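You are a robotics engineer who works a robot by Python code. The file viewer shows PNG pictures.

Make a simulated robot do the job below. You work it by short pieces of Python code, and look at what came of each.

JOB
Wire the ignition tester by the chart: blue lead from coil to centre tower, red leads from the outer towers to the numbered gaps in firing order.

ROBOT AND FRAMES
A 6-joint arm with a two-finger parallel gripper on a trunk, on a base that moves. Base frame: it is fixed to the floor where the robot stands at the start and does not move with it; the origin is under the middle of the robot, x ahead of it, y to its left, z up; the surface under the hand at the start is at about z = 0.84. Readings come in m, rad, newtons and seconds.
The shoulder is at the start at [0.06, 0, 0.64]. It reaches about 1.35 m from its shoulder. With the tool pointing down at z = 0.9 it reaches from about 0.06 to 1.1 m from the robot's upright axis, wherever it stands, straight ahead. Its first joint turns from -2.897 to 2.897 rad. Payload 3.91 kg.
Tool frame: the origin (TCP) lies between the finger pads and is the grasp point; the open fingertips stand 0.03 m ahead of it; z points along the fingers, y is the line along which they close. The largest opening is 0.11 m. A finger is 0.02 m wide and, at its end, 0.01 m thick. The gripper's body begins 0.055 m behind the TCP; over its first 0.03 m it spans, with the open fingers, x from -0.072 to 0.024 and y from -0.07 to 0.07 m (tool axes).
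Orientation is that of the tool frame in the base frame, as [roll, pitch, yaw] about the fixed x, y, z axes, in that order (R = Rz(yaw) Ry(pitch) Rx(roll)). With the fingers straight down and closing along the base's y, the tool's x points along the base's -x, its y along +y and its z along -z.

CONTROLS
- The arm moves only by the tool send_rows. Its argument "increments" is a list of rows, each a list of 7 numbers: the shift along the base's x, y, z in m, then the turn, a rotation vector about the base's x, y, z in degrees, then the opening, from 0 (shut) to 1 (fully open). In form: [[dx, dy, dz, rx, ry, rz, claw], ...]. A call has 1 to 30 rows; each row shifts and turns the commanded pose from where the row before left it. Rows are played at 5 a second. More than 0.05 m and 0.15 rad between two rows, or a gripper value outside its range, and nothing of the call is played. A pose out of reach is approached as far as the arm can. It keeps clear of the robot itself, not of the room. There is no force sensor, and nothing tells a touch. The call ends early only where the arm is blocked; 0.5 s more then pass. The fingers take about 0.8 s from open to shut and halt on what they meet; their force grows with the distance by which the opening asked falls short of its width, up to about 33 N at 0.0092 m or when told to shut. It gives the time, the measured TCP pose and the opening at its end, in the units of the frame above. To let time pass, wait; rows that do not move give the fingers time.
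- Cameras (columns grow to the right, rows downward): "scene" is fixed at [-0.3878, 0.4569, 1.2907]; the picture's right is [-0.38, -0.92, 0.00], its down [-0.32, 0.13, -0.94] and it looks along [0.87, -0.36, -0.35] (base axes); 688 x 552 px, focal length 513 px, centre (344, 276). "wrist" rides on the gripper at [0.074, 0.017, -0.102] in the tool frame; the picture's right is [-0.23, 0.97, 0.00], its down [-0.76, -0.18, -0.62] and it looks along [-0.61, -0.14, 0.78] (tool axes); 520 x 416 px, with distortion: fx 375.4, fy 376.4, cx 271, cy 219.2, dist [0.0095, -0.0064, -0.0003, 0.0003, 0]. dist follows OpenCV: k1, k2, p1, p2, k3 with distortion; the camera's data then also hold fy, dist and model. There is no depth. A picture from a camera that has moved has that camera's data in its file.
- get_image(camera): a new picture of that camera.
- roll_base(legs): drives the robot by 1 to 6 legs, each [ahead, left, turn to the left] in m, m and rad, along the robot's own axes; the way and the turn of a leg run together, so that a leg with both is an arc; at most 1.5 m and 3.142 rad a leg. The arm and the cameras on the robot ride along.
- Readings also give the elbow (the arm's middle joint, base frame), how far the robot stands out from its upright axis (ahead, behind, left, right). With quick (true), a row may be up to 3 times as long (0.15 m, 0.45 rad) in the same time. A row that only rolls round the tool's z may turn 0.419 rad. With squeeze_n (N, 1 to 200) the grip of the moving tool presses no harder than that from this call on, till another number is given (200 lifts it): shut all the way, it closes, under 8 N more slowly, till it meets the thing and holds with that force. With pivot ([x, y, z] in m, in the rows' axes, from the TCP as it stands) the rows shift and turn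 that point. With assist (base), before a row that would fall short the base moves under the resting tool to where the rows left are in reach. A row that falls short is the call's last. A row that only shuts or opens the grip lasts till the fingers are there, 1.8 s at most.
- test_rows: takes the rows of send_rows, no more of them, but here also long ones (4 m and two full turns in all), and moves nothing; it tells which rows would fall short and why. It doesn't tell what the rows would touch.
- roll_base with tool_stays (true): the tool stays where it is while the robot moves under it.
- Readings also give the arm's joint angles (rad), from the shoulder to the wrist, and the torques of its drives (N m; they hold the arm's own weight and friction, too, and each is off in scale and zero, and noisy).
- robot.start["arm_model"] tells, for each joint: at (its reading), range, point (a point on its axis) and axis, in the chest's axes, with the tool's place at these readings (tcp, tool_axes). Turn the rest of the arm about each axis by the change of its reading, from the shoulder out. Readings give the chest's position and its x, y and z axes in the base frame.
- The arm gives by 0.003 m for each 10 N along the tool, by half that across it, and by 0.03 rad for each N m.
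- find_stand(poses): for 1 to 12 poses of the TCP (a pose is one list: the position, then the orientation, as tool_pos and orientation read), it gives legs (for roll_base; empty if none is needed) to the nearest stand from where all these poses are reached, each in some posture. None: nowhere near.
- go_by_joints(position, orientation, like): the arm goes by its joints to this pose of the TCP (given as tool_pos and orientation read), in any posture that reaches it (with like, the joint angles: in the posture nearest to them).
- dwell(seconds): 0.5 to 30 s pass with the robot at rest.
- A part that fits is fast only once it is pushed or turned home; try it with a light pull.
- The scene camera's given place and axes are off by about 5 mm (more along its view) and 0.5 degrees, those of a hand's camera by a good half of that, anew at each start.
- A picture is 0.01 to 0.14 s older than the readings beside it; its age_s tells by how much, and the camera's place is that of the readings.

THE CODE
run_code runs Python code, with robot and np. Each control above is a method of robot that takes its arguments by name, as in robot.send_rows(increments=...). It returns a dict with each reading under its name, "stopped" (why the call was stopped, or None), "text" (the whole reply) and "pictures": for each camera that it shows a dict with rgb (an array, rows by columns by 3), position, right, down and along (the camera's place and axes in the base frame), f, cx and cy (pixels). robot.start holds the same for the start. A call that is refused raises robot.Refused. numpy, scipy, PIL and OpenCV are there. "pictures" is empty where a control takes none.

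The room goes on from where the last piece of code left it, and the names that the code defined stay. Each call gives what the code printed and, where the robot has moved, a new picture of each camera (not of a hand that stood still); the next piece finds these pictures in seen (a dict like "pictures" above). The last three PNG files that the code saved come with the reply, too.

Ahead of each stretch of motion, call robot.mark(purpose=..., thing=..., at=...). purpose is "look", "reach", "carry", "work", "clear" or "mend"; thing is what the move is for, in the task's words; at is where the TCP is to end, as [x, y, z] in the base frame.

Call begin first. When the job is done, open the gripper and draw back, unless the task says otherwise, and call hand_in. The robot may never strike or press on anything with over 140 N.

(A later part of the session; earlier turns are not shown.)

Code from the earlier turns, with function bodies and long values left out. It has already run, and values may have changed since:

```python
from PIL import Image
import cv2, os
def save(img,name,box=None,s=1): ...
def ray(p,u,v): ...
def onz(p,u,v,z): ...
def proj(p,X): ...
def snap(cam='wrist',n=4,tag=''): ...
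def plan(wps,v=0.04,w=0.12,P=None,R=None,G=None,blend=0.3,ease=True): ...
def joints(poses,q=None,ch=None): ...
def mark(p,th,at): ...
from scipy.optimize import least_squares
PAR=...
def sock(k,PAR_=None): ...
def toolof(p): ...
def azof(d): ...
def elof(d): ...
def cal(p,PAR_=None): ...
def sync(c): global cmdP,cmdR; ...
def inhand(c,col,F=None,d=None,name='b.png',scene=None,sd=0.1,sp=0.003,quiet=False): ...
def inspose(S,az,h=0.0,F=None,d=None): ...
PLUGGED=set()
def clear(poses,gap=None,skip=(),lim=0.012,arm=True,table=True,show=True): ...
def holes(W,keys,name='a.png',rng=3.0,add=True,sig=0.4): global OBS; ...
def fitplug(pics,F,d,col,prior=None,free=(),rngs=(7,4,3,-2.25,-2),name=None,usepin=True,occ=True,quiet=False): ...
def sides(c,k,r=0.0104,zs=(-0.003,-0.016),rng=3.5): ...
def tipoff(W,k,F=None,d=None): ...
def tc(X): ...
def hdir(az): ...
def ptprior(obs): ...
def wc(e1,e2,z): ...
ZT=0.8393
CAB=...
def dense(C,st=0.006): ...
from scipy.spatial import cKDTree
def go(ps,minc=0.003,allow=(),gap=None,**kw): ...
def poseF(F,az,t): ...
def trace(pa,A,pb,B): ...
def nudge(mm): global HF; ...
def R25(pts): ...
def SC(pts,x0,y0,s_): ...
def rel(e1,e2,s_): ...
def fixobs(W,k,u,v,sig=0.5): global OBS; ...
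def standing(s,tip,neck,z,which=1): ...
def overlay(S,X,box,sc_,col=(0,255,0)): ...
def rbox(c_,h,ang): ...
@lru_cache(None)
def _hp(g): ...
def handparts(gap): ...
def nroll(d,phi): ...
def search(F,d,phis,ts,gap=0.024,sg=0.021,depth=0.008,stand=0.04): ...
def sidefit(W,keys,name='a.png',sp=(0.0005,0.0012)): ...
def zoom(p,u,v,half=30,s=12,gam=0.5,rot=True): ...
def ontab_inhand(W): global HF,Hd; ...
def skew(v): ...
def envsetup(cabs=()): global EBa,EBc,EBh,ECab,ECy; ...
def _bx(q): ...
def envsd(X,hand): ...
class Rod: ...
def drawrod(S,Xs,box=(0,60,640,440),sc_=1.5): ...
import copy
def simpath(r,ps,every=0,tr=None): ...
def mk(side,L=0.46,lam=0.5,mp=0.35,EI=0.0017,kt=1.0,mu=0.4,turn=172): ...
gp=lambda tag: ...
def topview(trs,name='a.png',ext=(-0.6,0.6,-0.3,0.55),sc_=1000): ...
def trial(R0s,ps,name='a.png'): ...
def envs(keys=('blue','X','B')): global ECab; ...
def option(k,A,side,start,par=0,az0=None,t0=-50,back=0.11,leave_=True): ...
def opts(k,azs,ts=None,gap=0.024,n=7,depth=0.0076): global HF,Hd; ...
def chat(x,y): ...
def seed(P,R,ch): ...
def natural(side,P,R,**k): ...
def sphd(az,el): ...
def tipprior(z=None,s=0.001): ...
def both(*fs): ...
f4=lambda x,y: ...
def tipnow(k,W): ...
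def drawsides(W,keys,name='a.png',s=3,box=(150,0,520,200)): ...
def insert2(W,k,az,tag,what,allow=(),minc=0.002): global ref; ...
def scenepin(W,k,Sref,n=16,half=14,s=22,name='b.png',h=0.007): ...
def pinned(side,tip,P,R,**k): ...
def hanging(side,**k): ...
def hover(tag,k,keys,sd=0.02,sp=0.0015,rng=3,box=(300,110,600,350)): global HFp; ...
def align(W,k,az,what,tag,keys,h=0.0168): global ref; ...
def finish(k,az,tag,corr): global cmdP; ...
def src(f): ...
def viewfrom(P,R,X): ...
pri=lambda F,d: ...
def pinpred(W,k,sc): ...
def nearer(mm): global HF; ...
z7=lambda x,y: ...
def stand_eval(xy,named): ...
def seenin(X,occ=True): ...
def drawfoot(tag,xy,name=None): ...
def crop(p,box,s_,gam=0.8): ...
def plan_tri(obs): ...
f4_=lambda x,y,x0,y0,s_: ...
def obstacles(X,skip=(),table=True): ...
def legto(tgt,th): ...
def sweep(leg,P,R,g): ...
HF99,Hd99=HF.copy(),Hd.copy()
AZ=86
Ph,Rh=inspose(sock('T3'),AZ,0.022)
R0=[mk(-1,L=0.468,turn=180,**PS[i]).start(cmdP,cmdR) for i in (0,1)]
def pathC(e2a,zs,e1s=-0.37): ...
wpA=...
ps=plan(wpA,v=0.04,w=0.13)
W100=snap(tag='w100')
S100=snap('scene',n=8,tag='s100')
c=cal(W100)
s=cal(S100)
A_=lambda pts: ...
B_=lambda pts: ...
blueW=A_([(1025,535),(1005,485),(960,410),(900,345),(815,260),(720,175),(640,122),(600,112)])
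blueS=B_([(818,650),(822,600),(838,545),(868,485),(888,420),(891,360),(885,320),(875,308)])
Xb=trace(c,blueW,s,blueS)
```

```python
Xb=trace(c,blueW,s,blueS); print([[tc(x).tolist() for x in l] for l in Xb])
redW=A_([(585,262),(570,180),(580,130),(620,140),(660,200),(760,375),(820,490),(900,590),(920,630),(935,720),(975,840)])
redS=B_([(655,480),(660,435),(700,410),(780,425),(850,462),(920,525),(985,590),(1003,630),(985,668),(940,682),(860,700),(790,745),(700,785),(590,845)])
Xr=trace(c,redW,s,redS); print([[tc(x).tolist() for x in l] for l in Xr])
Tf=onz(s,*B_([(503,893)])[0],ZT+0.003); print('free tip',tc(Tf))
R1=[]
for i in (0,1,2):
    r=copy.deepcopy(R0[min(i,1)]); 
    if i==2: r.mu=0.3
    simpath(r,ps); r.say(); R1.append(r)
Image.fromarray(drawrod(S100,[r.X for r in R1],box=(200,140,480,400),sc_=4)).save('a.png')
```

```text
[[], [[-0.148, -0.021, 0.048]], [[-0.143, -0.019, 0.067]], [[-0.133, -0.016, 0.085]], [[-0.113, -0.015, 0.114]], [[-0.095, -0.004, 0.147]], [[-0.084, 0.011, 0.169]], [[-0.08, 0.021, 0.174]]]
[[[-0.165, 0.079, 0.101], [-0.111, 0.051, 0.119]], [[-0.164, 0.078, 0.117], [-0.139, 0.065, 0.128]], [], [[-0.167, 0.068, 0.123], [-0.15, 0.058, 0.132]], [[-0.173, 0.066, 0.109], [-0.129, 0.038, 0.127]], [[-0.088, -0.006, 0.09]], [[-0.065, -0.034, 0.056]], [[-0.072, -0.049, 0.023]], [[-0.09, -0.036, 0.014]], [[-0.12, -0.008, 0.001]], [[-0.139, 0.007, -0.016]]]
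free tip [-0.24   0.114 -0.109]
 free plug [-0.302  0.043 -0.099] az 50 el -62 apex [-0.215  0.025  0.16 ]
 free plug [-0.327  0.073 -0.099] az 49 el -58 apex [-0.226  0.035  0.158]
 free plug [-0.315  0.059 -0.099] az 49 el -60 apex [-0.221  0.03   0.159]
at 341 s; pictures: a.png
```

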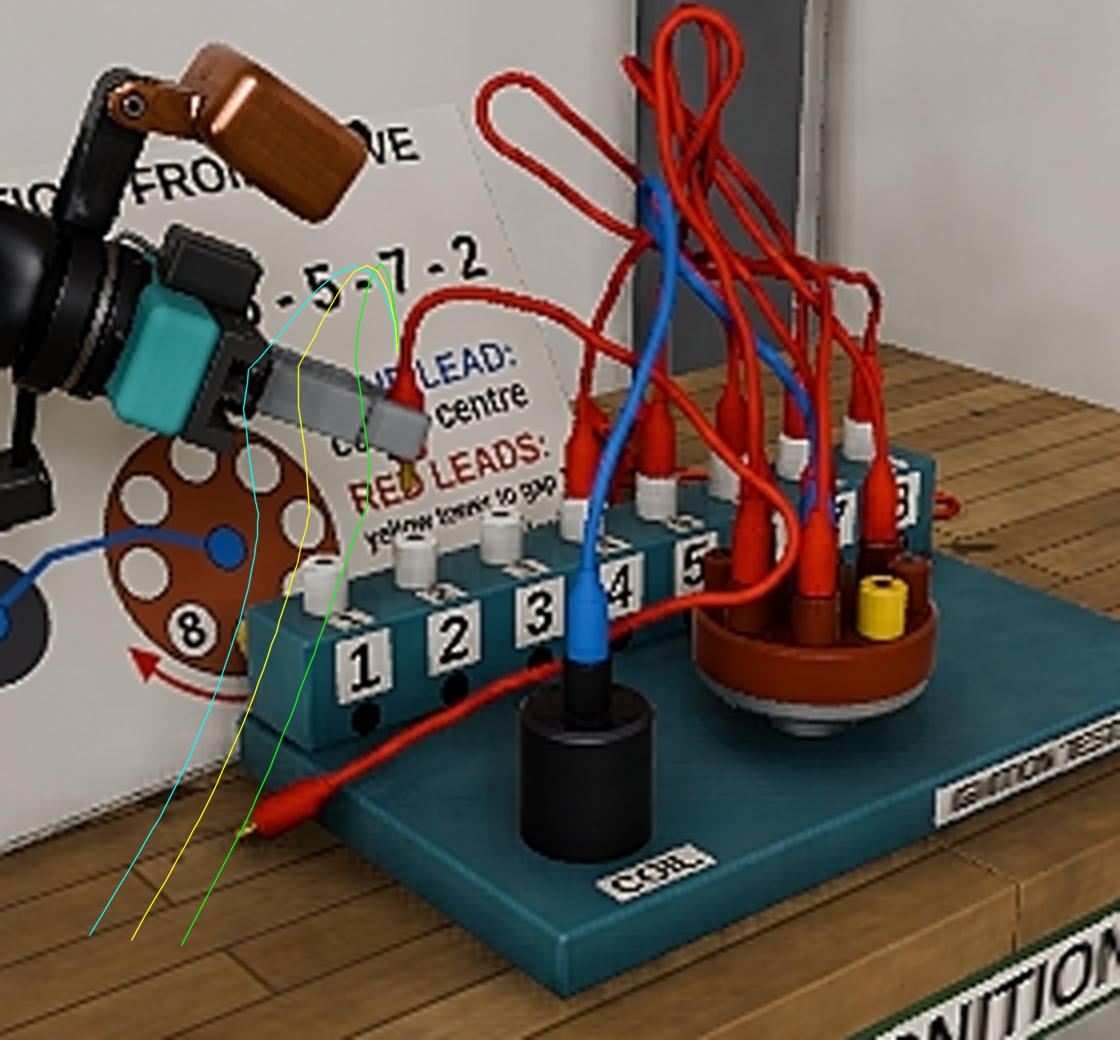

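```python
CAB['blue']=np.array([sock('K')+[0,0,0.04]]+[l[0] for l in Xb if len(l)]+[wc(-0.065,0.028,1.118),wc(-0.04,0.025,1.075),wc(-0.008,0.008,1.03),sock('C')+[0,0,0.04]])
holes(W100,['T3'],name=None,add=False)
HF,Hd=inhand(cal(W100),'red',F=HF99,d=Hd99,sd=0.015,sp=0.0005,name=None)
sync(cal(W100)); Ph,Rh=inspose(sock('T3'),AZ,0.022)
ps=plan([(Ph+hdir(AZ)*0.035+[0,0,0.008],Rh,0),(Ph+[0,0,0.003],Rh,0)],v=0.025,w=0.1)+[(Ph,Rh,0)]
go(ps)
W101=snap(tag='w101'); S101=snap('scene',n=12,tag='s101')
drawsides(W101,['T3','T2','T4','C','T5','K','G4'],name='a.png',s=2.5,box=(0,0,520,240)); save(S101['rgb'],'b.png',(200,110,480,400),4)
```

```text
T3 [ 0.5 -0.1] 0.40; 
plug F [0.3952 0.217  1.0123] d [-0.0083  0.0006 -1.    ] az 176.0 el -89.5 n 123 rms 0.17 {}
in hand F [ 0.0117 -0.0001  0.0314] d [ 0.9093 -0.0071  0.416 ] angle 24.6 tip [ 0.0252 -0.0002  0.0376]
sync [ 0.3 -2.2  0.3] [-0.18  0.31  0.18]
close: orange-~blue -1.4@7, orange-~B 0.7@7, tip-plugT2 5.3@8, cam-G1 8.2@8, tip-~B 10.2@7, body-~blue 10.7@7, tip-plugT4 11.1@7, finger-plugT2 11.4@8
t 343.2 stopped None pos [0.3844 0.0956 0.9938] err mm [-1.6  2.2 -2.8] rot err deg [-0.02 -0.04  0.22] gap 0.0153 q [-11.  10.  99. -71.  66. 101.]
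at 343 s; pictures: scene, wrist, a.png, b.png
```

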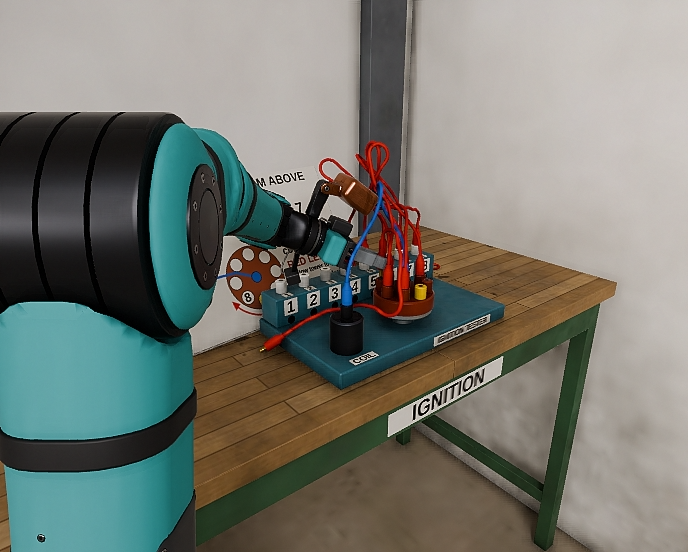

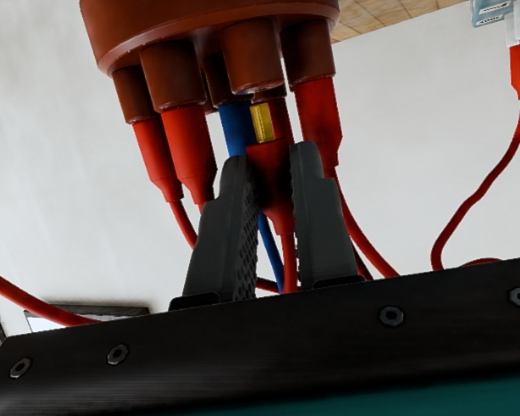

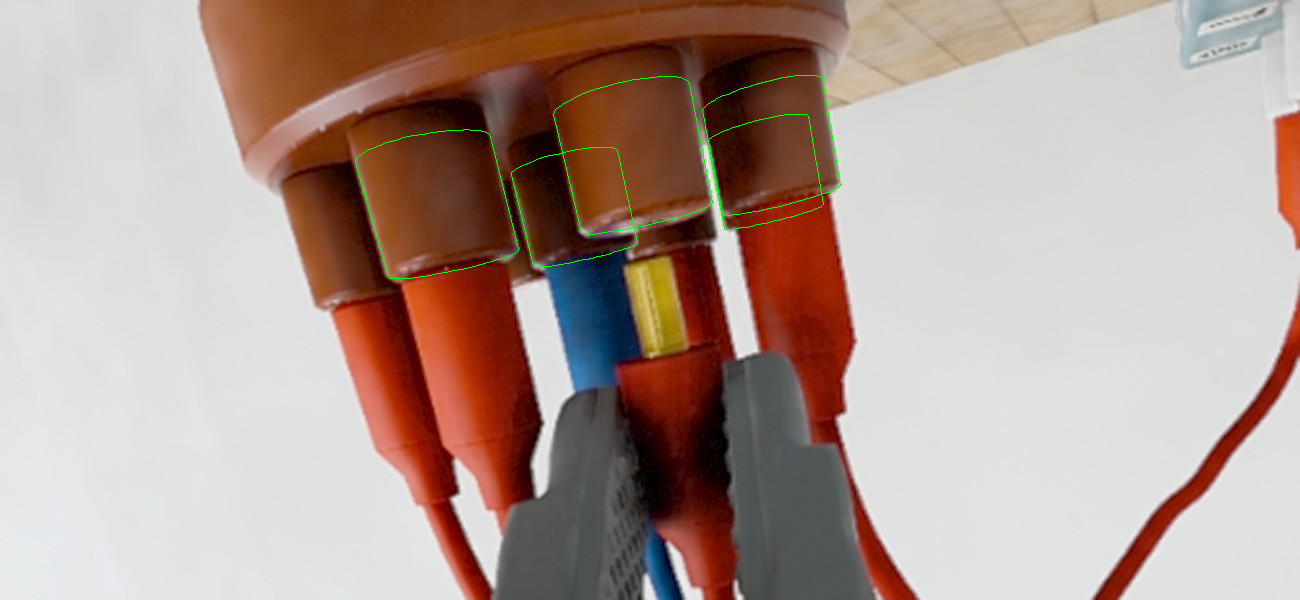

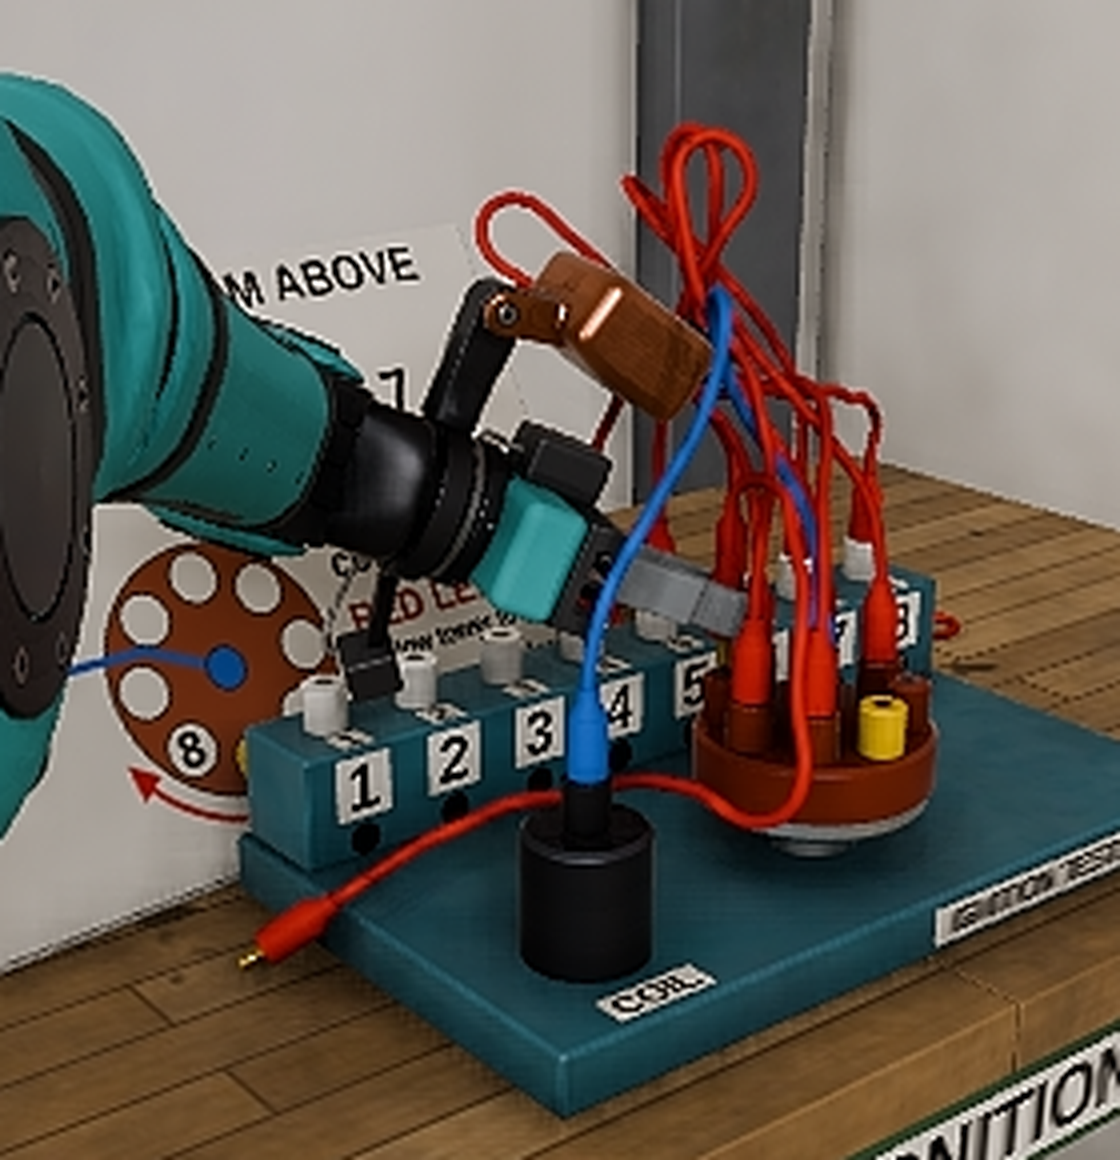

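```python
sidefit(W101,['T3','T2','T4'],name='a.png')
HF,Hd=inhand(cal(W101),'red',F=HF99,d=Hd99,sd=0.015,sp=0.0005,name=None); tipoff(W101,'T3')
c=cal(W101); print({k:[None if x is None else (round(float(x[1]),2),int(x[2]),round(float(x[3]),2)) for x in sides(c,k)] for k in['T1','T2','T3','T4','C','T6','G8']})
def scenerows(W,k,n=24):
    S=snap('scene',n=n,tag=W['tag']+'s'); sc=cal(S); uv=pinpred(W,k,sc); im=S['rgb'].astype(float); u0=int(round(uv[3,0])); v0=int(round(uv[0,1]))
    print('    ',np.arange(u0-6,u0+7))
    for v in range(v0-1,int(uv[3,1])+5): print(v,(im[v,u0-6:u0+7]@[0.3,0.59,0.11]).round().astype(int),(im[v,u0-4:u0+5]@[0.5,0.5,-1]).round().astype(int))
    u,v=proj(cal(W),sock(k))[0]
    Image.fromarray(np.hstack([zoom(S,u0,int(uv[3,1]),half=15,s=24,gam=0.6,rot=False),zoom(W,u,v+10,half=45,s=8)])).save('b.png'); return S
S101b=scenerows(W101,'T3')
```

```text
T3 [(np.float64(0.04), 10, np.float64(1.37)), (np.float64(0.36), 16, np.float64(0.12))]; T2 [(np.float64(0.42), 4, np.float64(0.05)), (np.float64(0.35), 16, np.float64(0.37))]; T4 [(np.float64(0.15), 16, np.float64(1.26)), (np.float64(0.33), 16, np.float64(1.52))]; 
before [-0.19 -0.01 -0.09]
after [-0.08  0.06  0.02] [ 0.      0.     -0.0001  0.      0.      0.    ] radii [np.float64(10.46), np.float64(10.53), np.float64(10.5)]
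plug F [0.3835 0.0713 0.9713] d [-0.0016  0.0038 -1.    ] az 113.4 el -89.8 n 111 rms 0.24 {}
in hand F [0.011  0.0001 0.0311] d [ 0.9108 -0.0093  0.4128] angle 24.4 tip [ 0.0245 -0.0001  0.0373]
T3 tip - hole mm [-0.9  1.7  5.5] face z 20.4 axis [-0.002  0.004 -1.   ]
{'T1': [None, (-0.06, 16, 1.31)], 'T2': [(0.45, 4, 0.04), (0.31, 16, 0.36)], 'T3': [(0.11, 10, 0.65), (0.25, 15, 0.1)], 'T4': [(0.27, 16, 1.21), (0.24, 16, 1.46)], 'C': [None, (0.27, 16, 0.14)], 'T6': [(0.19, 16, 1.47), None], 'G8': [None, None]}
[[380.88, 269.56], [380.8, 272.15], [380.74, 274.22], [381.23, 277.71], [381.09, 282.81]]
     [375 376 377 378 379 380 381 382 383 384 385 386 387]
269 [30 41 43 24 11 13 14 23 43 39 54 69 77] [ 3 12 16 18 16 13 21 44 72]
270 [97 44 53 58 44 37 23 15 49 49 61 67 76] [-8  4 22 31 28 22 36 58 83]
271 [102  38  43  45  38  54  29  24  47  48  63  73  74] [-12   2  26  39  36  34  47  69  89]
272 [30 24 22 28 38 66 25 28 39 59 66 76 78] [-7  6 30 44 32 38 55 76 94]
273 [ 17  86 112 180  38  65  26  30  39  59  66  74  76] [ 4 16 34 46 34 41 58 80 96]
274 [156 159 143 158  34  69  30  30  30  59  64  73  73] [12 20 36 46 38 41 48 80 96]
275 [103  39 145 157  42  68  34  38  35  59  64  71  72] [14 20 32 38 37 40 54 80 94]
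276 [  4  60 160 152  65  21  11  35  38  58  65  70  73] [14 18 21 25 16 32 56 79 94]
277 [149 140  84  13  14   3   5  12  40  59  64  68  70] [18 16 14  5  8 20 54 79 94]
278 [160  37   8   8  18  15   5  10  39  60  65  68  71] [13 14 15 12  8 17 56 80 94]
279 [37 28 49 16 14 11 13 14 47 59 66 67 70] [31 24 21 17 18 22 57 81 94]
280 [ 4 22 36 19 28 27 15 28 44 61 66 67 68] [34 29 28 26 24 37 60 81 94]
281 [ 8 24 23 21 26 28 21 19 43 59 64 68 67] [32 31 32 30 30 31 62 82 94]
at 343 s; pictures: b.png
```

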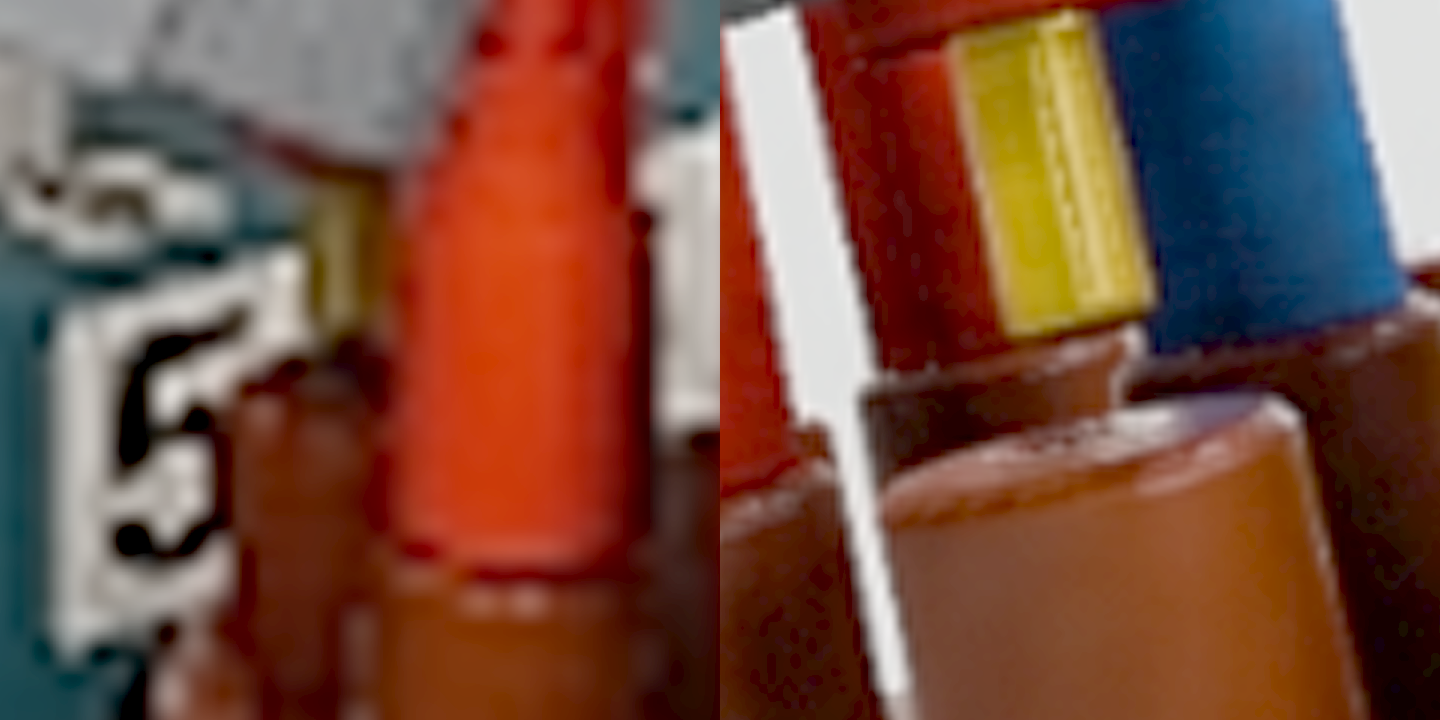

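```python
nearer(0.4)
W102=align(W101,'T3',AZ,'red lead into the tower for gap 3','w102',['T3','T2','T4'])
S102=scenerows(W102,'T3')
```

```text
sync [-1.2  1.7 -2.4] [ 0.01 -0.02  0.13]
close: orange-~blue -0.8@2, tip-plugT2 4.6@0, orange-~B 4.9@0, cam-G1 5.8@2, tip-plugT4 9.8@2, tip-~B 10.0@0, finger-plugT2 10.8@1, body-~blue 11.4@0
t 344.0 stopped None pos [0.3849 0.0932 0.9925] err mm [-0.8  0.1  2. ] rot err deg [ 0.31  0.14 -0.1 ] gap 0.0153 q [-11.  10.  99. -71.  65. 101.]
T3 [(np.float64(-0.62), 9, np.float64(1.32)), (np.float64(1.44), 15, np.float64(0.11))]; T2 [(np.float64(2.59), 10, np.float64(0.08)), (np.float64(1.49), 16, np.float64(0.38))]; T4 [(np.float64(-0.94), 16, np.float64(1.25)), (np.float64(1.12), 16, np.float64(1.48))]; 
before [-1.02  0.54 -0.94]
after [-0.42  0.68 -0.14] [ 0.0002  0.0001 -0.0009  0.0001  0.0001  0.0001] radii [np.float64(10.59), np.float64(11.26), np.float64(10.5)]
T3 tip - hole mm [-0.4  1.4  3.6] face z 18.5 axis [-0.002  0.005 -1.   ]
[[380.84, 270.39], [380.77, 272.99], [380.7, 275.05], [381.23, 277.71], [381.09, 282.81]]
     [375 376 377 378 379 380 381 382 383 384 385 386 387]
269 [31 40 36 26 33 24 43 62 65 40 49 69 79] [ 4 12 16 15 10 10 20 44 72]
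270 [95 40 47 42 37 13 13 10 20 50 64 69 80] [-4  2 12 18 19 16 32 60 84]
271 [99 37 44 46 39 34 46 19 26 48 62 73 77] [-12  -6   6  21  30  27  42  70  90]
272 [26 21 21 27 25 31 38 16 30 60 66 77 79] [-8 -4  7 24 34 24 46 75 94]
273 [ 16  86 111 176  61  33  45  14  31  59  66  73  77] [ 4  6 12 26 36 22 48 77 94]
274 [151 158 145 152  51  29  45  17  31  58  64  74  74] [12 12 17 28 38 26 48 78 95]
275 [101  40 148 154  52  36  49  16  37  58  64  72  74] [14 14 18 30 38 25 56 78 94]
276 [  4  59 163 153  62  46  50  16  40  58  63  72  73] [16 16 18 26 31 26 56 78 94]
277 [150 136  83  11  10   4  14  10  36  58  61  71  72] [18 16 13  6 18 16 54 78 92]
278 [158  37   7   8  14   5   4   9  35  58  62  69  71] [12 12 15  8  6 16 53 77 92]
279 [37 31 50 16 14 15 11 12 44 58 62 67 70] [32 24 20 18 16 20 55 78 92]
280 [ 4 22 35 19 29 26 15 29 41 57 62 68 70] [34 29 28 26 23 36 58 78 91]
281 [ 7 23 24 21 26 30 23 23 41 57 62 66 68] [33 31 32 30 31 36 60 80 91]
at 344 s; pictures: scene, wrist, b.png
```

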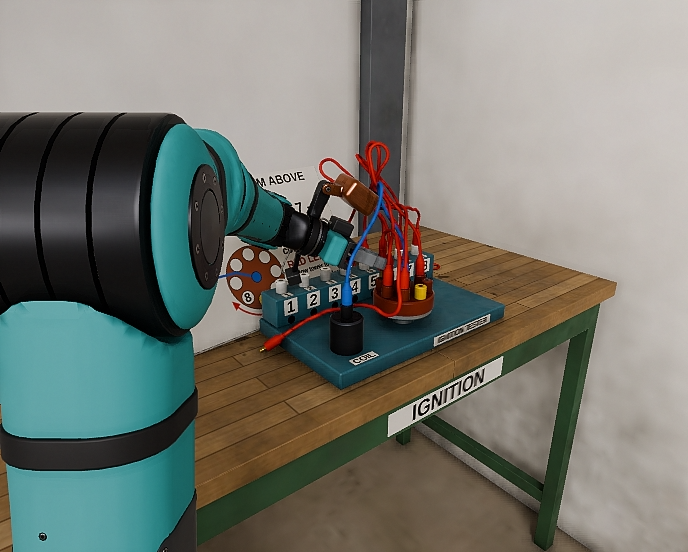

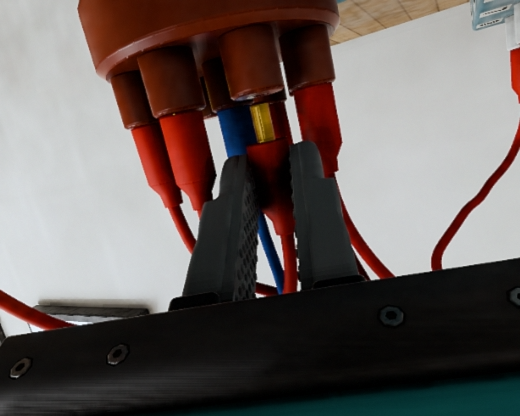

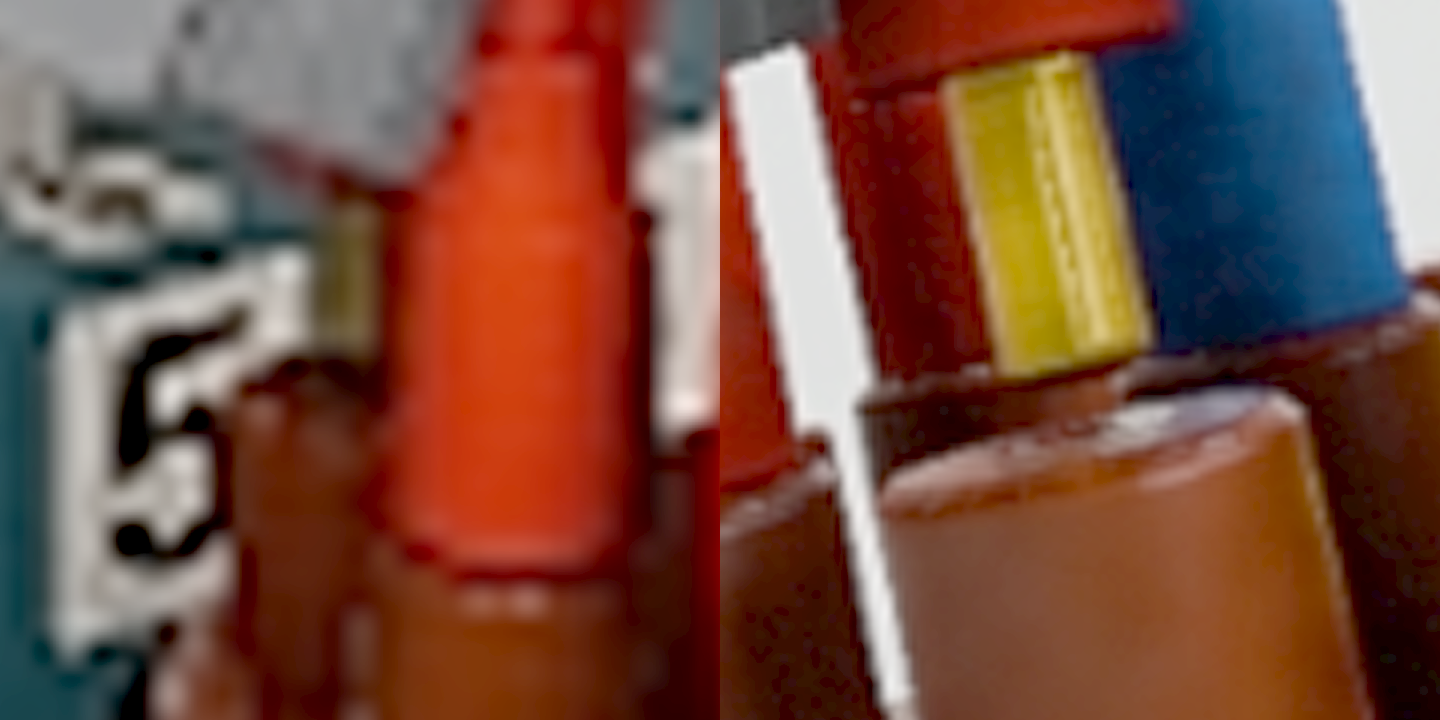

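```python
def edgefit(W,use,sp=(0.0006,0.0015),r0=0.0105,show=True):
    """use: list of (key, side index)"""
    key='c_'+W['tag']; PAR[key]=np.zeros(6)
    for it in range(2):
        c=cal(W); obs=[]
        for k,i in use:
            x=sides(c,k,r=r0,rng=3.0 if it==0 else 2.0)[i]
            if x is not None: obs.append((k,i,x[0],x[2],x[3]))
        def res(x,pr=False):
            cc=cal(W,{**PAR,key:x[:6]}); r=[]
            for k,i,e,n,g in obs:
                o,d=ray(cc,*e); dn=d[:2]/np.linalg.norm(d[:2]); v=sock(k)[:2]-o[:2]; lat=abs(dn[0]*v[1]-dn[1]*v[0]); L=np.linalg.norm(v)
                sg=np.hypot(0.12/375*L*(1 if g>0.3 else 2.5),0.00005); r.append((lat-x[6])/sg)
                if pr: print('%s/%d %.2f g%.1f;'%(k,i,(lat-x[6])*1000,g),end=' ')
            return np.r_[r,x[:6]/np.r_[[sp[0]]*3,[sp[1]]*3],(x[6]-r0)/0.00005]
        sol=least_squares(res,np.r_[PAR[key],r0],x_scale=0.001,loss='soft_l1',f_scale=1.5); PAR[key]=sol.x[:6]
    if show: res(sol.x,True); print('\n',(sol.x*1000).round(2),'+-',(np.sqrt(np.diag(np.linalg.pinv(sol.jac.T@sol.jac)))*1000).round(2)[:3])
use=[('T1',1),('T2',1),('T3',0),('T3',1),('T4',0),('T4',1),('T6',0),('C',1)]
for W in (W101,W102): edgefit(W,use); tipoff(W,'T3')
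print((np.array(toolof(cal(W102))[0])-toolof(cal(W101))[0])*1000, (np.array(W102['tool_pos'])-W101['tool_pos'])*1000)
g1=cv2.cvtColor(W101['rgb'],cv2.COLOR_RGB2GRAY).astype(np.float32); g2=cv2.cvtColor(W102['rgb'],cv2.COLOR_RGB2GRAY).astype(np.float32)
m=np.zeros(g1.shape,np.uint8); m[5:85,75:345]=1; m[85:190,110:195]=1; m[85:135,295:345]=1
cc_,Hm=cv2.findTransformECC(g1,g2,np.eye(2,3,dtype=np.float32),cv2.MOTION_AFFINE,(3,200,1e-7),m,3); print(cc_,Hm)
```

```text
T1/1 -0.06 g1.3; T2/1 0.03 g0.4; T3/0 -0.04 g0.6; T3/1 -0.01 g0.1; T4/0 0.02 g1.2; T4/1 -0.00 g1.5; T6/0 0.02 g1.5; C/1 0.09 g0.1; 
 [ 0.2   0.   -0.21 -0.15 -0.86 -0.18 10.5 ] +- [0.22 0.57 0.24]
T3 tip - hole mm [-0.8  2.2  5.5] face z 20.4 axis [-0.002  0.004 -1.   ]
T1/1 0.02 g1.2; T2/1 0.01 g0.3; T3/0 -0.00 g0.8; T3/1 -0.03 g0.1; T4/0 -0.10 g1.0; T4/1 0.00 g1.3; T6/0 0.89 g1.4; C/1 0.01 g0.1; 
 [ 0.56 -0.12  0.05 -0.28 -1.4  -0.24 10.52] +- [0.27 0.59 0.24]
T3 tip - hole mm [-0.5  0.4  3.7] face z 18.6 axis [-0.002  0.005 -1.   ]
[ 0.4534 -1.8388 -1.7472] [ 0.5 -2.4 -1.3]
0.997863166097585 [[ 1.0046 -0.0009 -1.8119]
 [-0.0055  0.9966  6.6684]]
at 344 s; pictures: none, as the robot has not moved
```

```python
W103=finish('T3',AZ,'w103',[0.5,-0.5])
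Image.fromarray(zoom(W103,268,140,half=40,s=10)).save('a.png')
```

```text
t 345.6 stopped None pos [0.3856 0.0927 0.9839] err mm [-0.6  0.1  2.9] rot err deg [-0.12 -0.11  0.07] gap 0.0153 q [-11.  10. 100. -72.  65. 103.]
force [-2.6  1.7  4.6] face mm 10.3
t 347.0 stopped None pos [0.3856 0.0928 0.9738] err mm [-0.1 -0.3  8.6] rot err deg [-0.83 -0.34  0.29] gap 0.0153 q [-11.  10. 101. -73.  65. 105.]
force [ 1.4 -2.2 21.4]
T3 tip - hole mm [ -0.2  -0.5 -14.3] face z 0.6 axis [ 0.006 -0.015 -1.   ]
t 347.9 stopped None pos [0.385  0.0944 0.9749] err mm [-0.7  1.3 -1. ] rot err deg [ 0.15  0.25 -0.31] gap 0.0153 q [-11.  11. 100. -72.  65. 103.]
force [-2.5  2.2 -6.6]
T3 tip - hole mm [ -0.6   0.5 -13.5] face z 1.4 axis [-0.004  0.004 -1.   ]
at 348 s; pictures: scene, wrist, b.png, a.png
```

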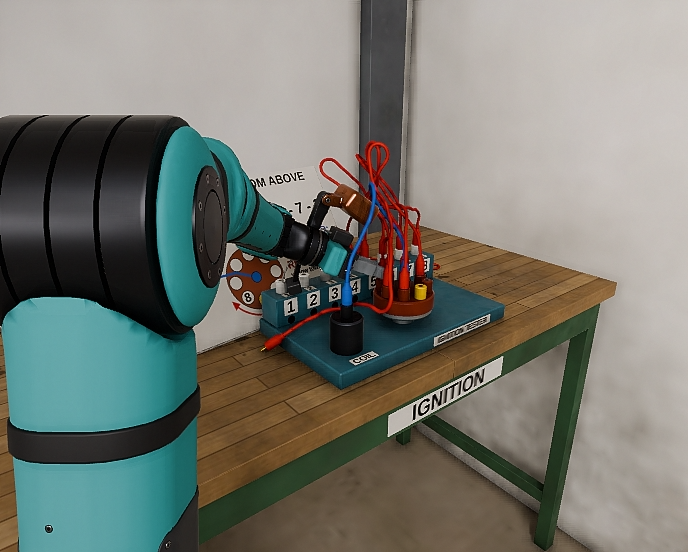

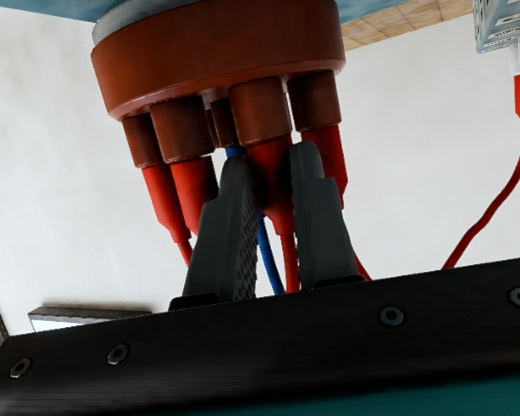

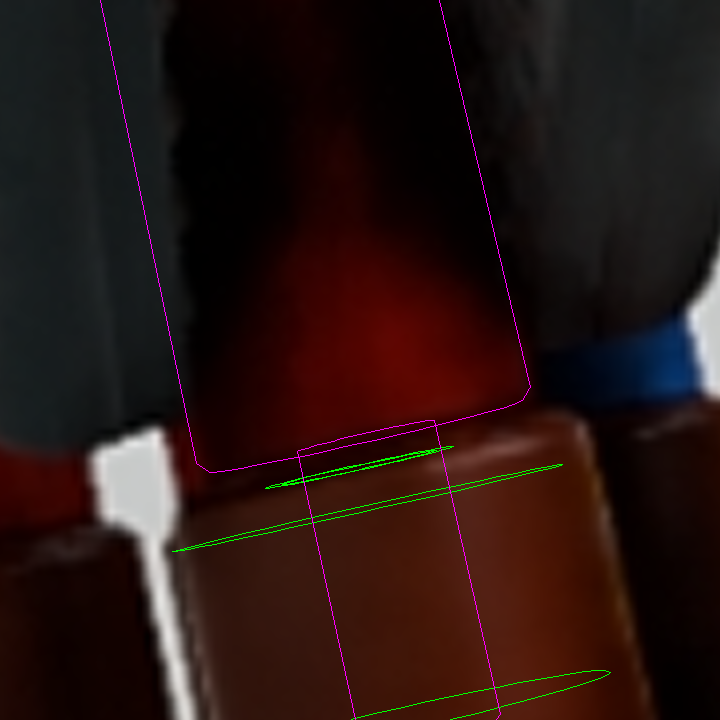

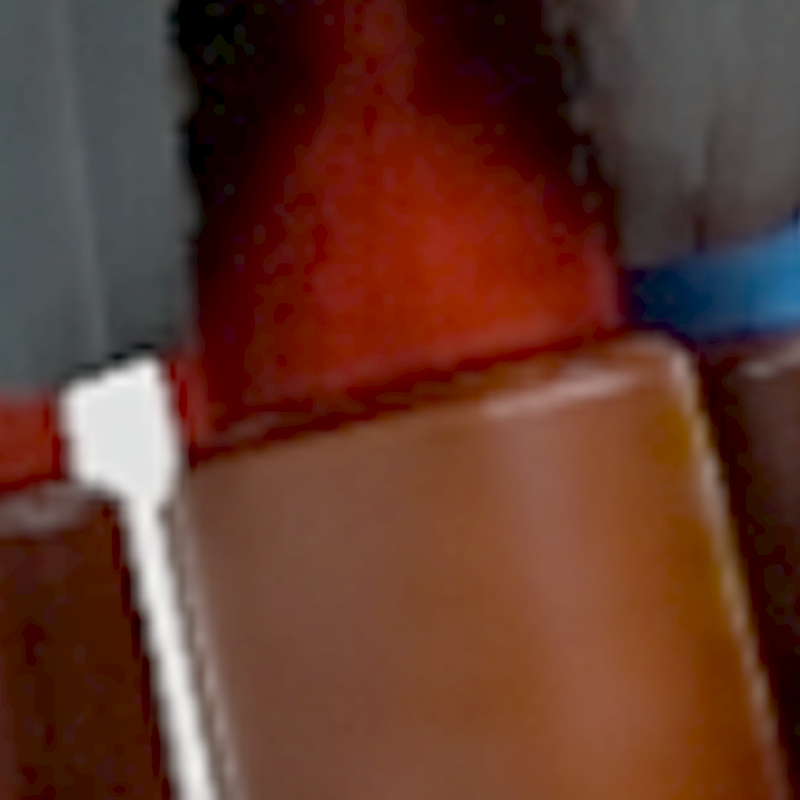

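```python
def seatcmp(tag,name='a.png'):
    Wp,Wq=gp(tag+'p'),gp(tag)
    Image.fromarray(np.hstack([zoom(Wp,268,140,half=35,s=10,gam=0.45),zoom(Wq,268,140,half=35,s=10,gam=0.45)])).save(name)
    g1=np.sqrt(Wp['rgb'].astype(np.float32).mean(2)); g2=np.sqrt(Wq['rgb'].astype(np.float32).mean(2))
    for nm,(a,b,c_,d) in (('tower',(85,134,222,300)),('fingers',(150,230,195,340))):
        m=np.zeros(g1.shape,np.uint8); m[a:b,c_:d]=1
        try: print(nm,cv2.findTransformECC(g1,g2,np.eye(2,3,dtype=np.float32),cv2.MOTION_TRANSLATION,(3,200,1e-7),m,3)[1][:,2])
        except Exception as e: print(nm,'fail')
    for W in (Wp,Wq): print((W['rgb'][128:148,266:271].astype(float).mean(1)).round().astype(int).T)
seatcmp('w103'); seatcmp('w94','b.png')
```

```text
tower [ 0.4981 -0.2539]
fingers [-0.3336  0.112 ]
[[63 62 61 61 62 60 60 60 60 60 58 43 34 34 37 48 58 66 70 72]
 [23 23 22 22 23 22 22 22 22 21 19  8  2  2  0  2  3  4  4  3]
 [12 11 11 11 12 11 10 10 10  8  7  1  0  0  0  0  0  1  0  0]]
[[61 61 60 61 61 60 60 61 62 61 49 33 30 31 40 52 63 69 71 72]
 [22 22 22 22 22 22 22 21 22 21 13  2  2  1  1  2  4  4  4  4]
 [11 11 11 11 10 11 11 10 10  9  4  0  0  0  0  1  2  1  0  0]]
tower [0.1135 0.0495]
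fingers [-0.0991  0.1417]
[[85 85 84 83 81 78 76 73 83 86 68 57 57 61 70 87 92 94 95 94]
 [31 31 31 30 29 28 26 24 35 37 20 10  9  6  3  8  7  6  5  6]
 [15 16 16 16 15 14 12 10 21 24  8  0  0  0  1  3  1  1  0  1]]
[[ 85  83  81  79  76  74  72  82  85  66  56  52  44  53  74  93 101 102 102 101]
 [ 30  29  28  27  26  25  24  35  36  18  10   9   2   1   4   9   8   7   7   7]
 [ 13  12  12  11  10   9   9  21  24   6   0   2   0   0   1   4   2   0   0   1]]
at 348 s; pictures: a.png, b.png
```

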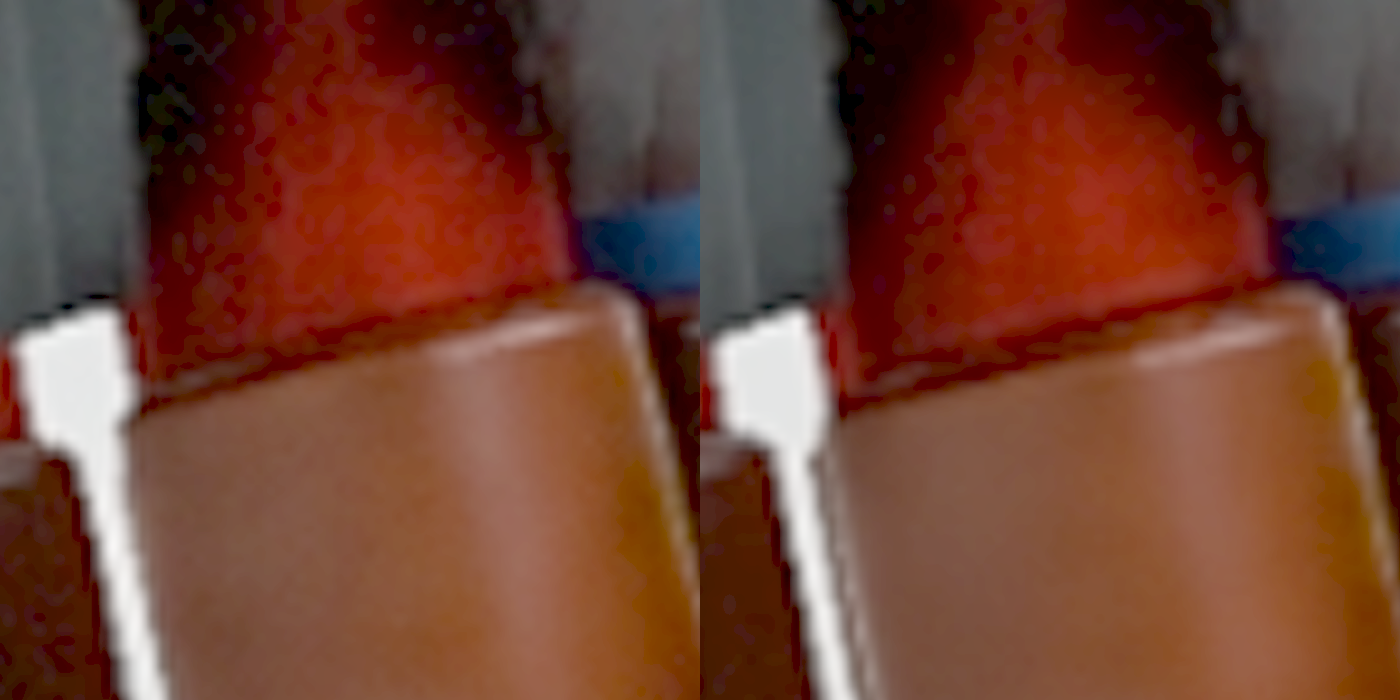

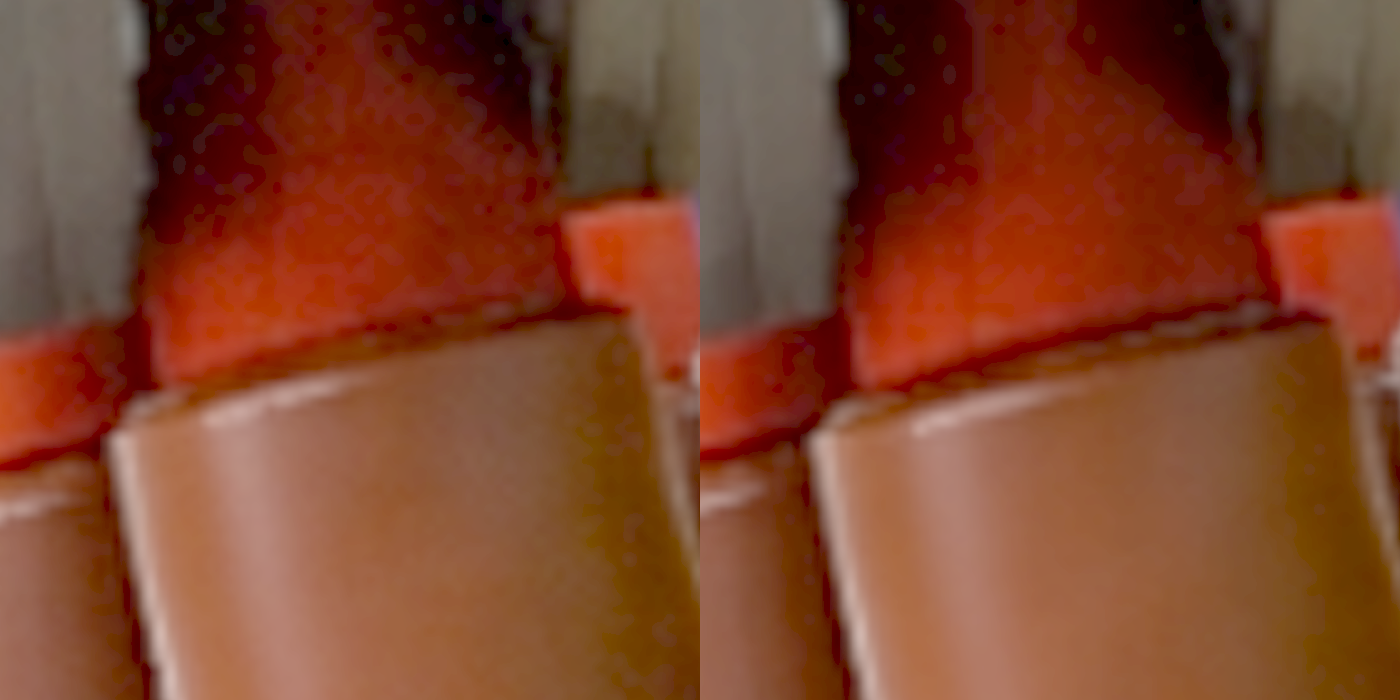

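```python
PLUGGED.add('T3')
S104=snap('scene',n=16,tag='s104'); s=cal(S104)
save(S104['rgb'],'b.png',(250,290,370,370),10)
for which in (1,-1):
    F_,d_=standing(s,(260.5,350),(284,335.8),ZT+0.003,which); print(which,tc(F_),azof(d_),elof(d_))
F_,d_=standing(s,(260.5,350),(284,335.8),ZT+0.003,1)
FJ,dJ,_=fitplug([s],F_,d_,'red',both(tipprior(),ptprior([(s,-0.0149,260.5,350,0.7)])),rngs=(4,3,-2.25),name='a.png'); print(tc(FJ),tc(FJ-dJ*0.04),tc(FJ-dJ*0.06))
```

```text
1 [-0.228  0.107 -0.106] 112.81101977823234 -8.846539732475982
-1 [-0.234  0.097 -0.1  ] 59.528426834377235 -35.49125988928599
plug F [0.4049 0.2828 0.8452] d [-0.4239  0.8892 -0.1721] az 115.5 el -9.9 n 37 rms 0.29 {}
[-0.228  0.108 -0.106] [-0.189  0.114 -0.099] [-0.17   0.117 -0.095]
at 348 s; pictures: b.png, a.png
```

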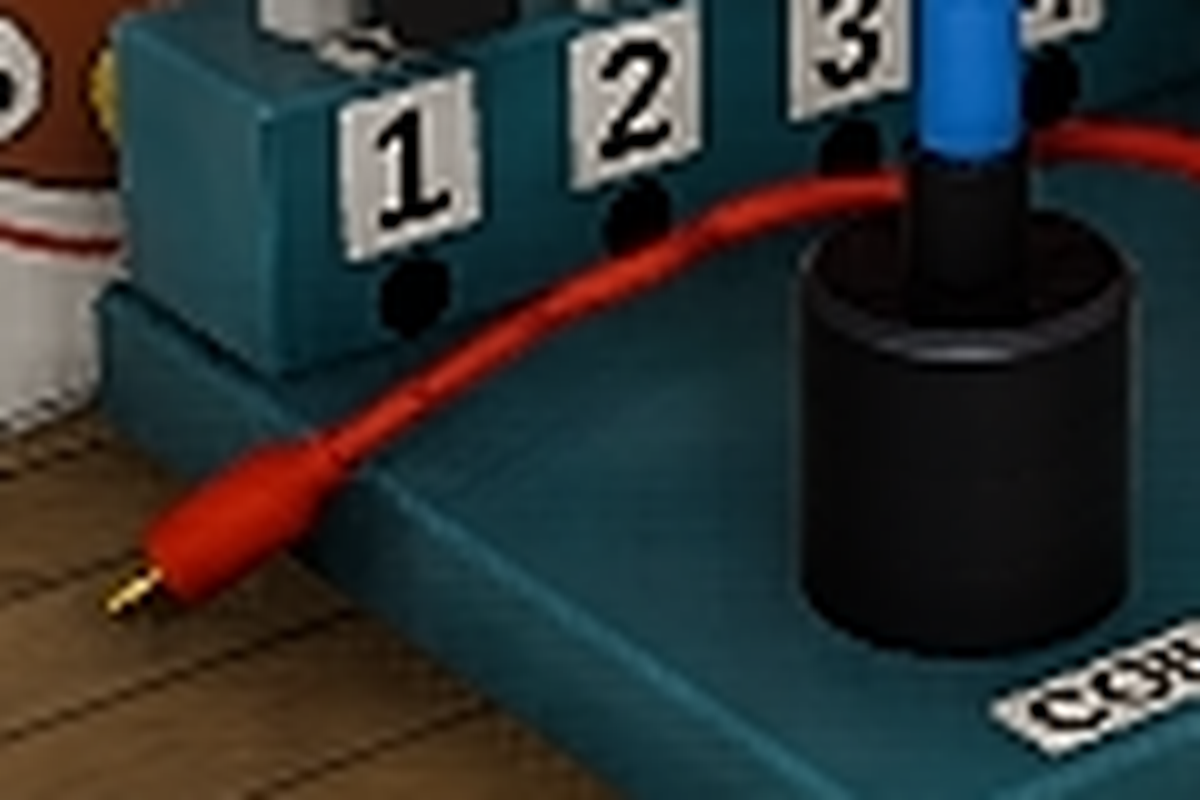

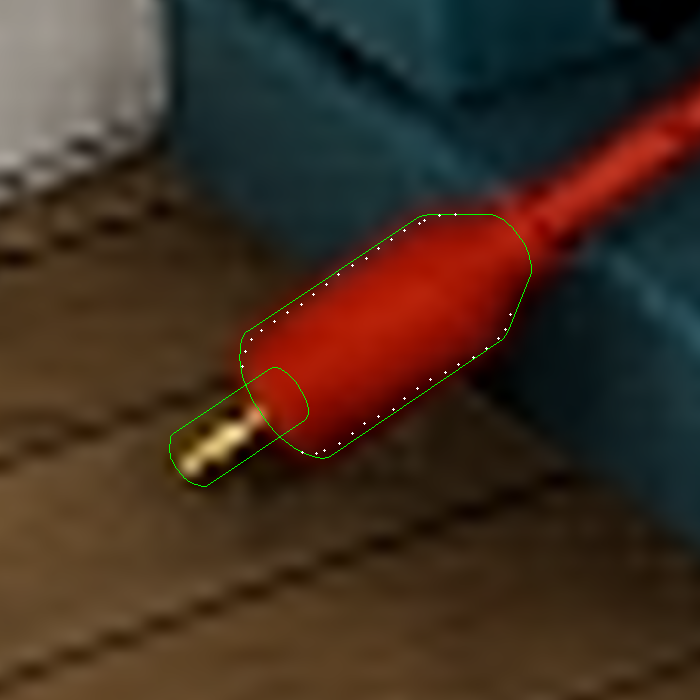

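```python
F_,d_=standing(s,(260.5,350),(284,335.8),ZT+0.003,-1)
FJ,dJ,_=fitplug([s],F_,d_,'red',both(tipprior(),ptprior([(s,-0.0149,260.5,350,0.7)]),lambda F,d:list((d-sphd(61,-34))/0.05)),rngs=(4,3,-2.25),name=None); print(tc(FJ),tc(FJ-dJ*0.04))
search(FJ,dJ,[-40,-25,-10,0,10,25,40],[20,26],gap=0.024,depth=0.0076)
opts('G3',[125,132,138,145,152],[22,26,30],gap=0.023)
```

```text
plug F [0.3952 0.2851 0.8508] d [ 0.379   0.7158 -0.5865] az 62.1 el -35.9 n 36 rms 0.35 {}
[-0.233  0.099 -0.1  ] [-0.21   0.076 -0.077]
t 20 phi -40 n az 117 el 38 [-15.  -2. 117. -28.  31. 100.] tip-table 1, tip-base 5, tip-bar 11, finger-table 17, orange-coil 18
t 20 phi -25 n az 101 el 47 [-16.   2. 110. -23.  48. 101.] tip-base 1, tip-table 5, tip-bar 9, finger-bar 16, finger-base 20
t 20 phi -10 n az 79 el 53 [-16.   7. 103. -19.  64. 103.] tip-base -1, finger-bar 9, tip-table 9, tip-bar 10, body-G1 13
t 20 phi 0 n az 62 el 54 [-15.  10.  99. -16.  74. 105.] tip-base -2, body-G1 -0, finger-bar 5, finger-base 8, tip-bar 10
t 20 phi 10 n az 45 el 53 [-15.  14.  94. -14.  84. 107.] body-G1 -8, tip-base -2, cam-chart -1, finger-bar -0, body-bar 1
t 20 phi 25 n az 24 el 47 [-13.  19.  88. -10.  98. 111.] finger-bar -12, body-bar -11, finger-base -4, tip-base -4, cam-chart -2
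t 20 phi 40 n az 7 el 38 [-12.  24.  84.  -5. 110. 116.] body-bar -25, finger-bar -23, fore-chart -12, finger-base -10, tip-bar -7
t 26 phi -40 n az 117 el 38 [-12.  -2. 116. -13.  31.  85.] tip-table 3, tip-base 5, orange-coil 7, tip-bar 11, finger-table 20
t 26 phi -25 n az 101 el 47 [-13.   2. 110. -14.  48.  93.] tip-base 1, tip-table 7, tip-bar 9, finger-bar 14, orange-coil 14
t 26 phi -10 n az 79 el 53 [-14.   7. 103. -12.  63.  98.] tip-base -1, finger-bar 7, tip-bar 10, tip-table 11, body-G1 12
t 26 phi 0 n az 62 el 54 [-13.  10.  99. -10.  73. 101.] tip-base -2, body-G1 -0, finger-bar 4, finger-base 9, tip-bar 10
t 26 phi 10 n az 45 el 53 [-13.  13.  94.  -8.  83. 105.] body-G1 -6, tip-base -2, finger-bar -0, body-bar 3, finger-base 4
t 26 phi 25 n az 24 el 47 [-12.  18.  89.  -5.  96. 110.] finger-bar -11, body-bar -10, tip-base -5, finger-base -3, cam-chart -2
t 26 phi 40 n az 7 el 38 [-10.  23.  84.  -0. 108. 116.] body-bar -24, finger-bar -22, finger-base -10, tip-bar -9, body-G2 -8
G3 22 125 [-12.   6. 108. -86.  32. 100.] cam-bar 16, finger-G2 17, finger-G3 19, tip-G2 19
G3 22 132 [-10.   5. 109. -90.  23. 100.] finger-G2 16, tip-G2 17, cam-bar 17, finger-G3 19
G3 22 138 [ -8.   4. 110. -94.  16. 101.] finger-G2 15, tip-G2 16, finger-G3 19
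G3 22 145 [  -6.    4.  110. -105.    8.  108.] finger-G2 14, tip-G2 15, finger-G3 19
G3 22 152 [ -4.   3. 111. -35.  -3.  34.] finger-G2 13, wrist-~blue 15, wrist-plugK 15, tip-G2 15, finger-G3 19
G3 26 125 [-12.   6. 106. -76.  31.  90.] finger-G2 19
G3 26 132 [-10.   5. 107. -76.  23.  86.] finger-G2 18, tip-G2 19
G3 26 138 [ -8.   4. 108. -74.  16.  81.] finger-G2 17, tip-G2 17
G3 26 145 [ -6.   4. 109. -62.   8.  65.] finger-G2 16, tip-G2 17
G3 26 152 [ -4.   4. 109.  22.   4. -23.] finger-G2 15, tip-G2 17, wrist-~blue 18
G3 30 125 [-12.   6. 104. -66.  32.  80.] 
G3 30 132 [-10.   5. 105. -62.  24.  73.] 
G3 30 138 [ -8.   4. 106. -55.  18.  63.] finger-G2 19, tip-G2 19
G3 30 145 [ -6.   4. 107. -36.  11.  39.] finger-G2 17, tip-G2 18
G3 30 152 [ -4.   4. 107.   9.   9.  -9.] finger-G2 17, tip-G2 18
at 348 s; pictures: none, as the robot has not moved
```

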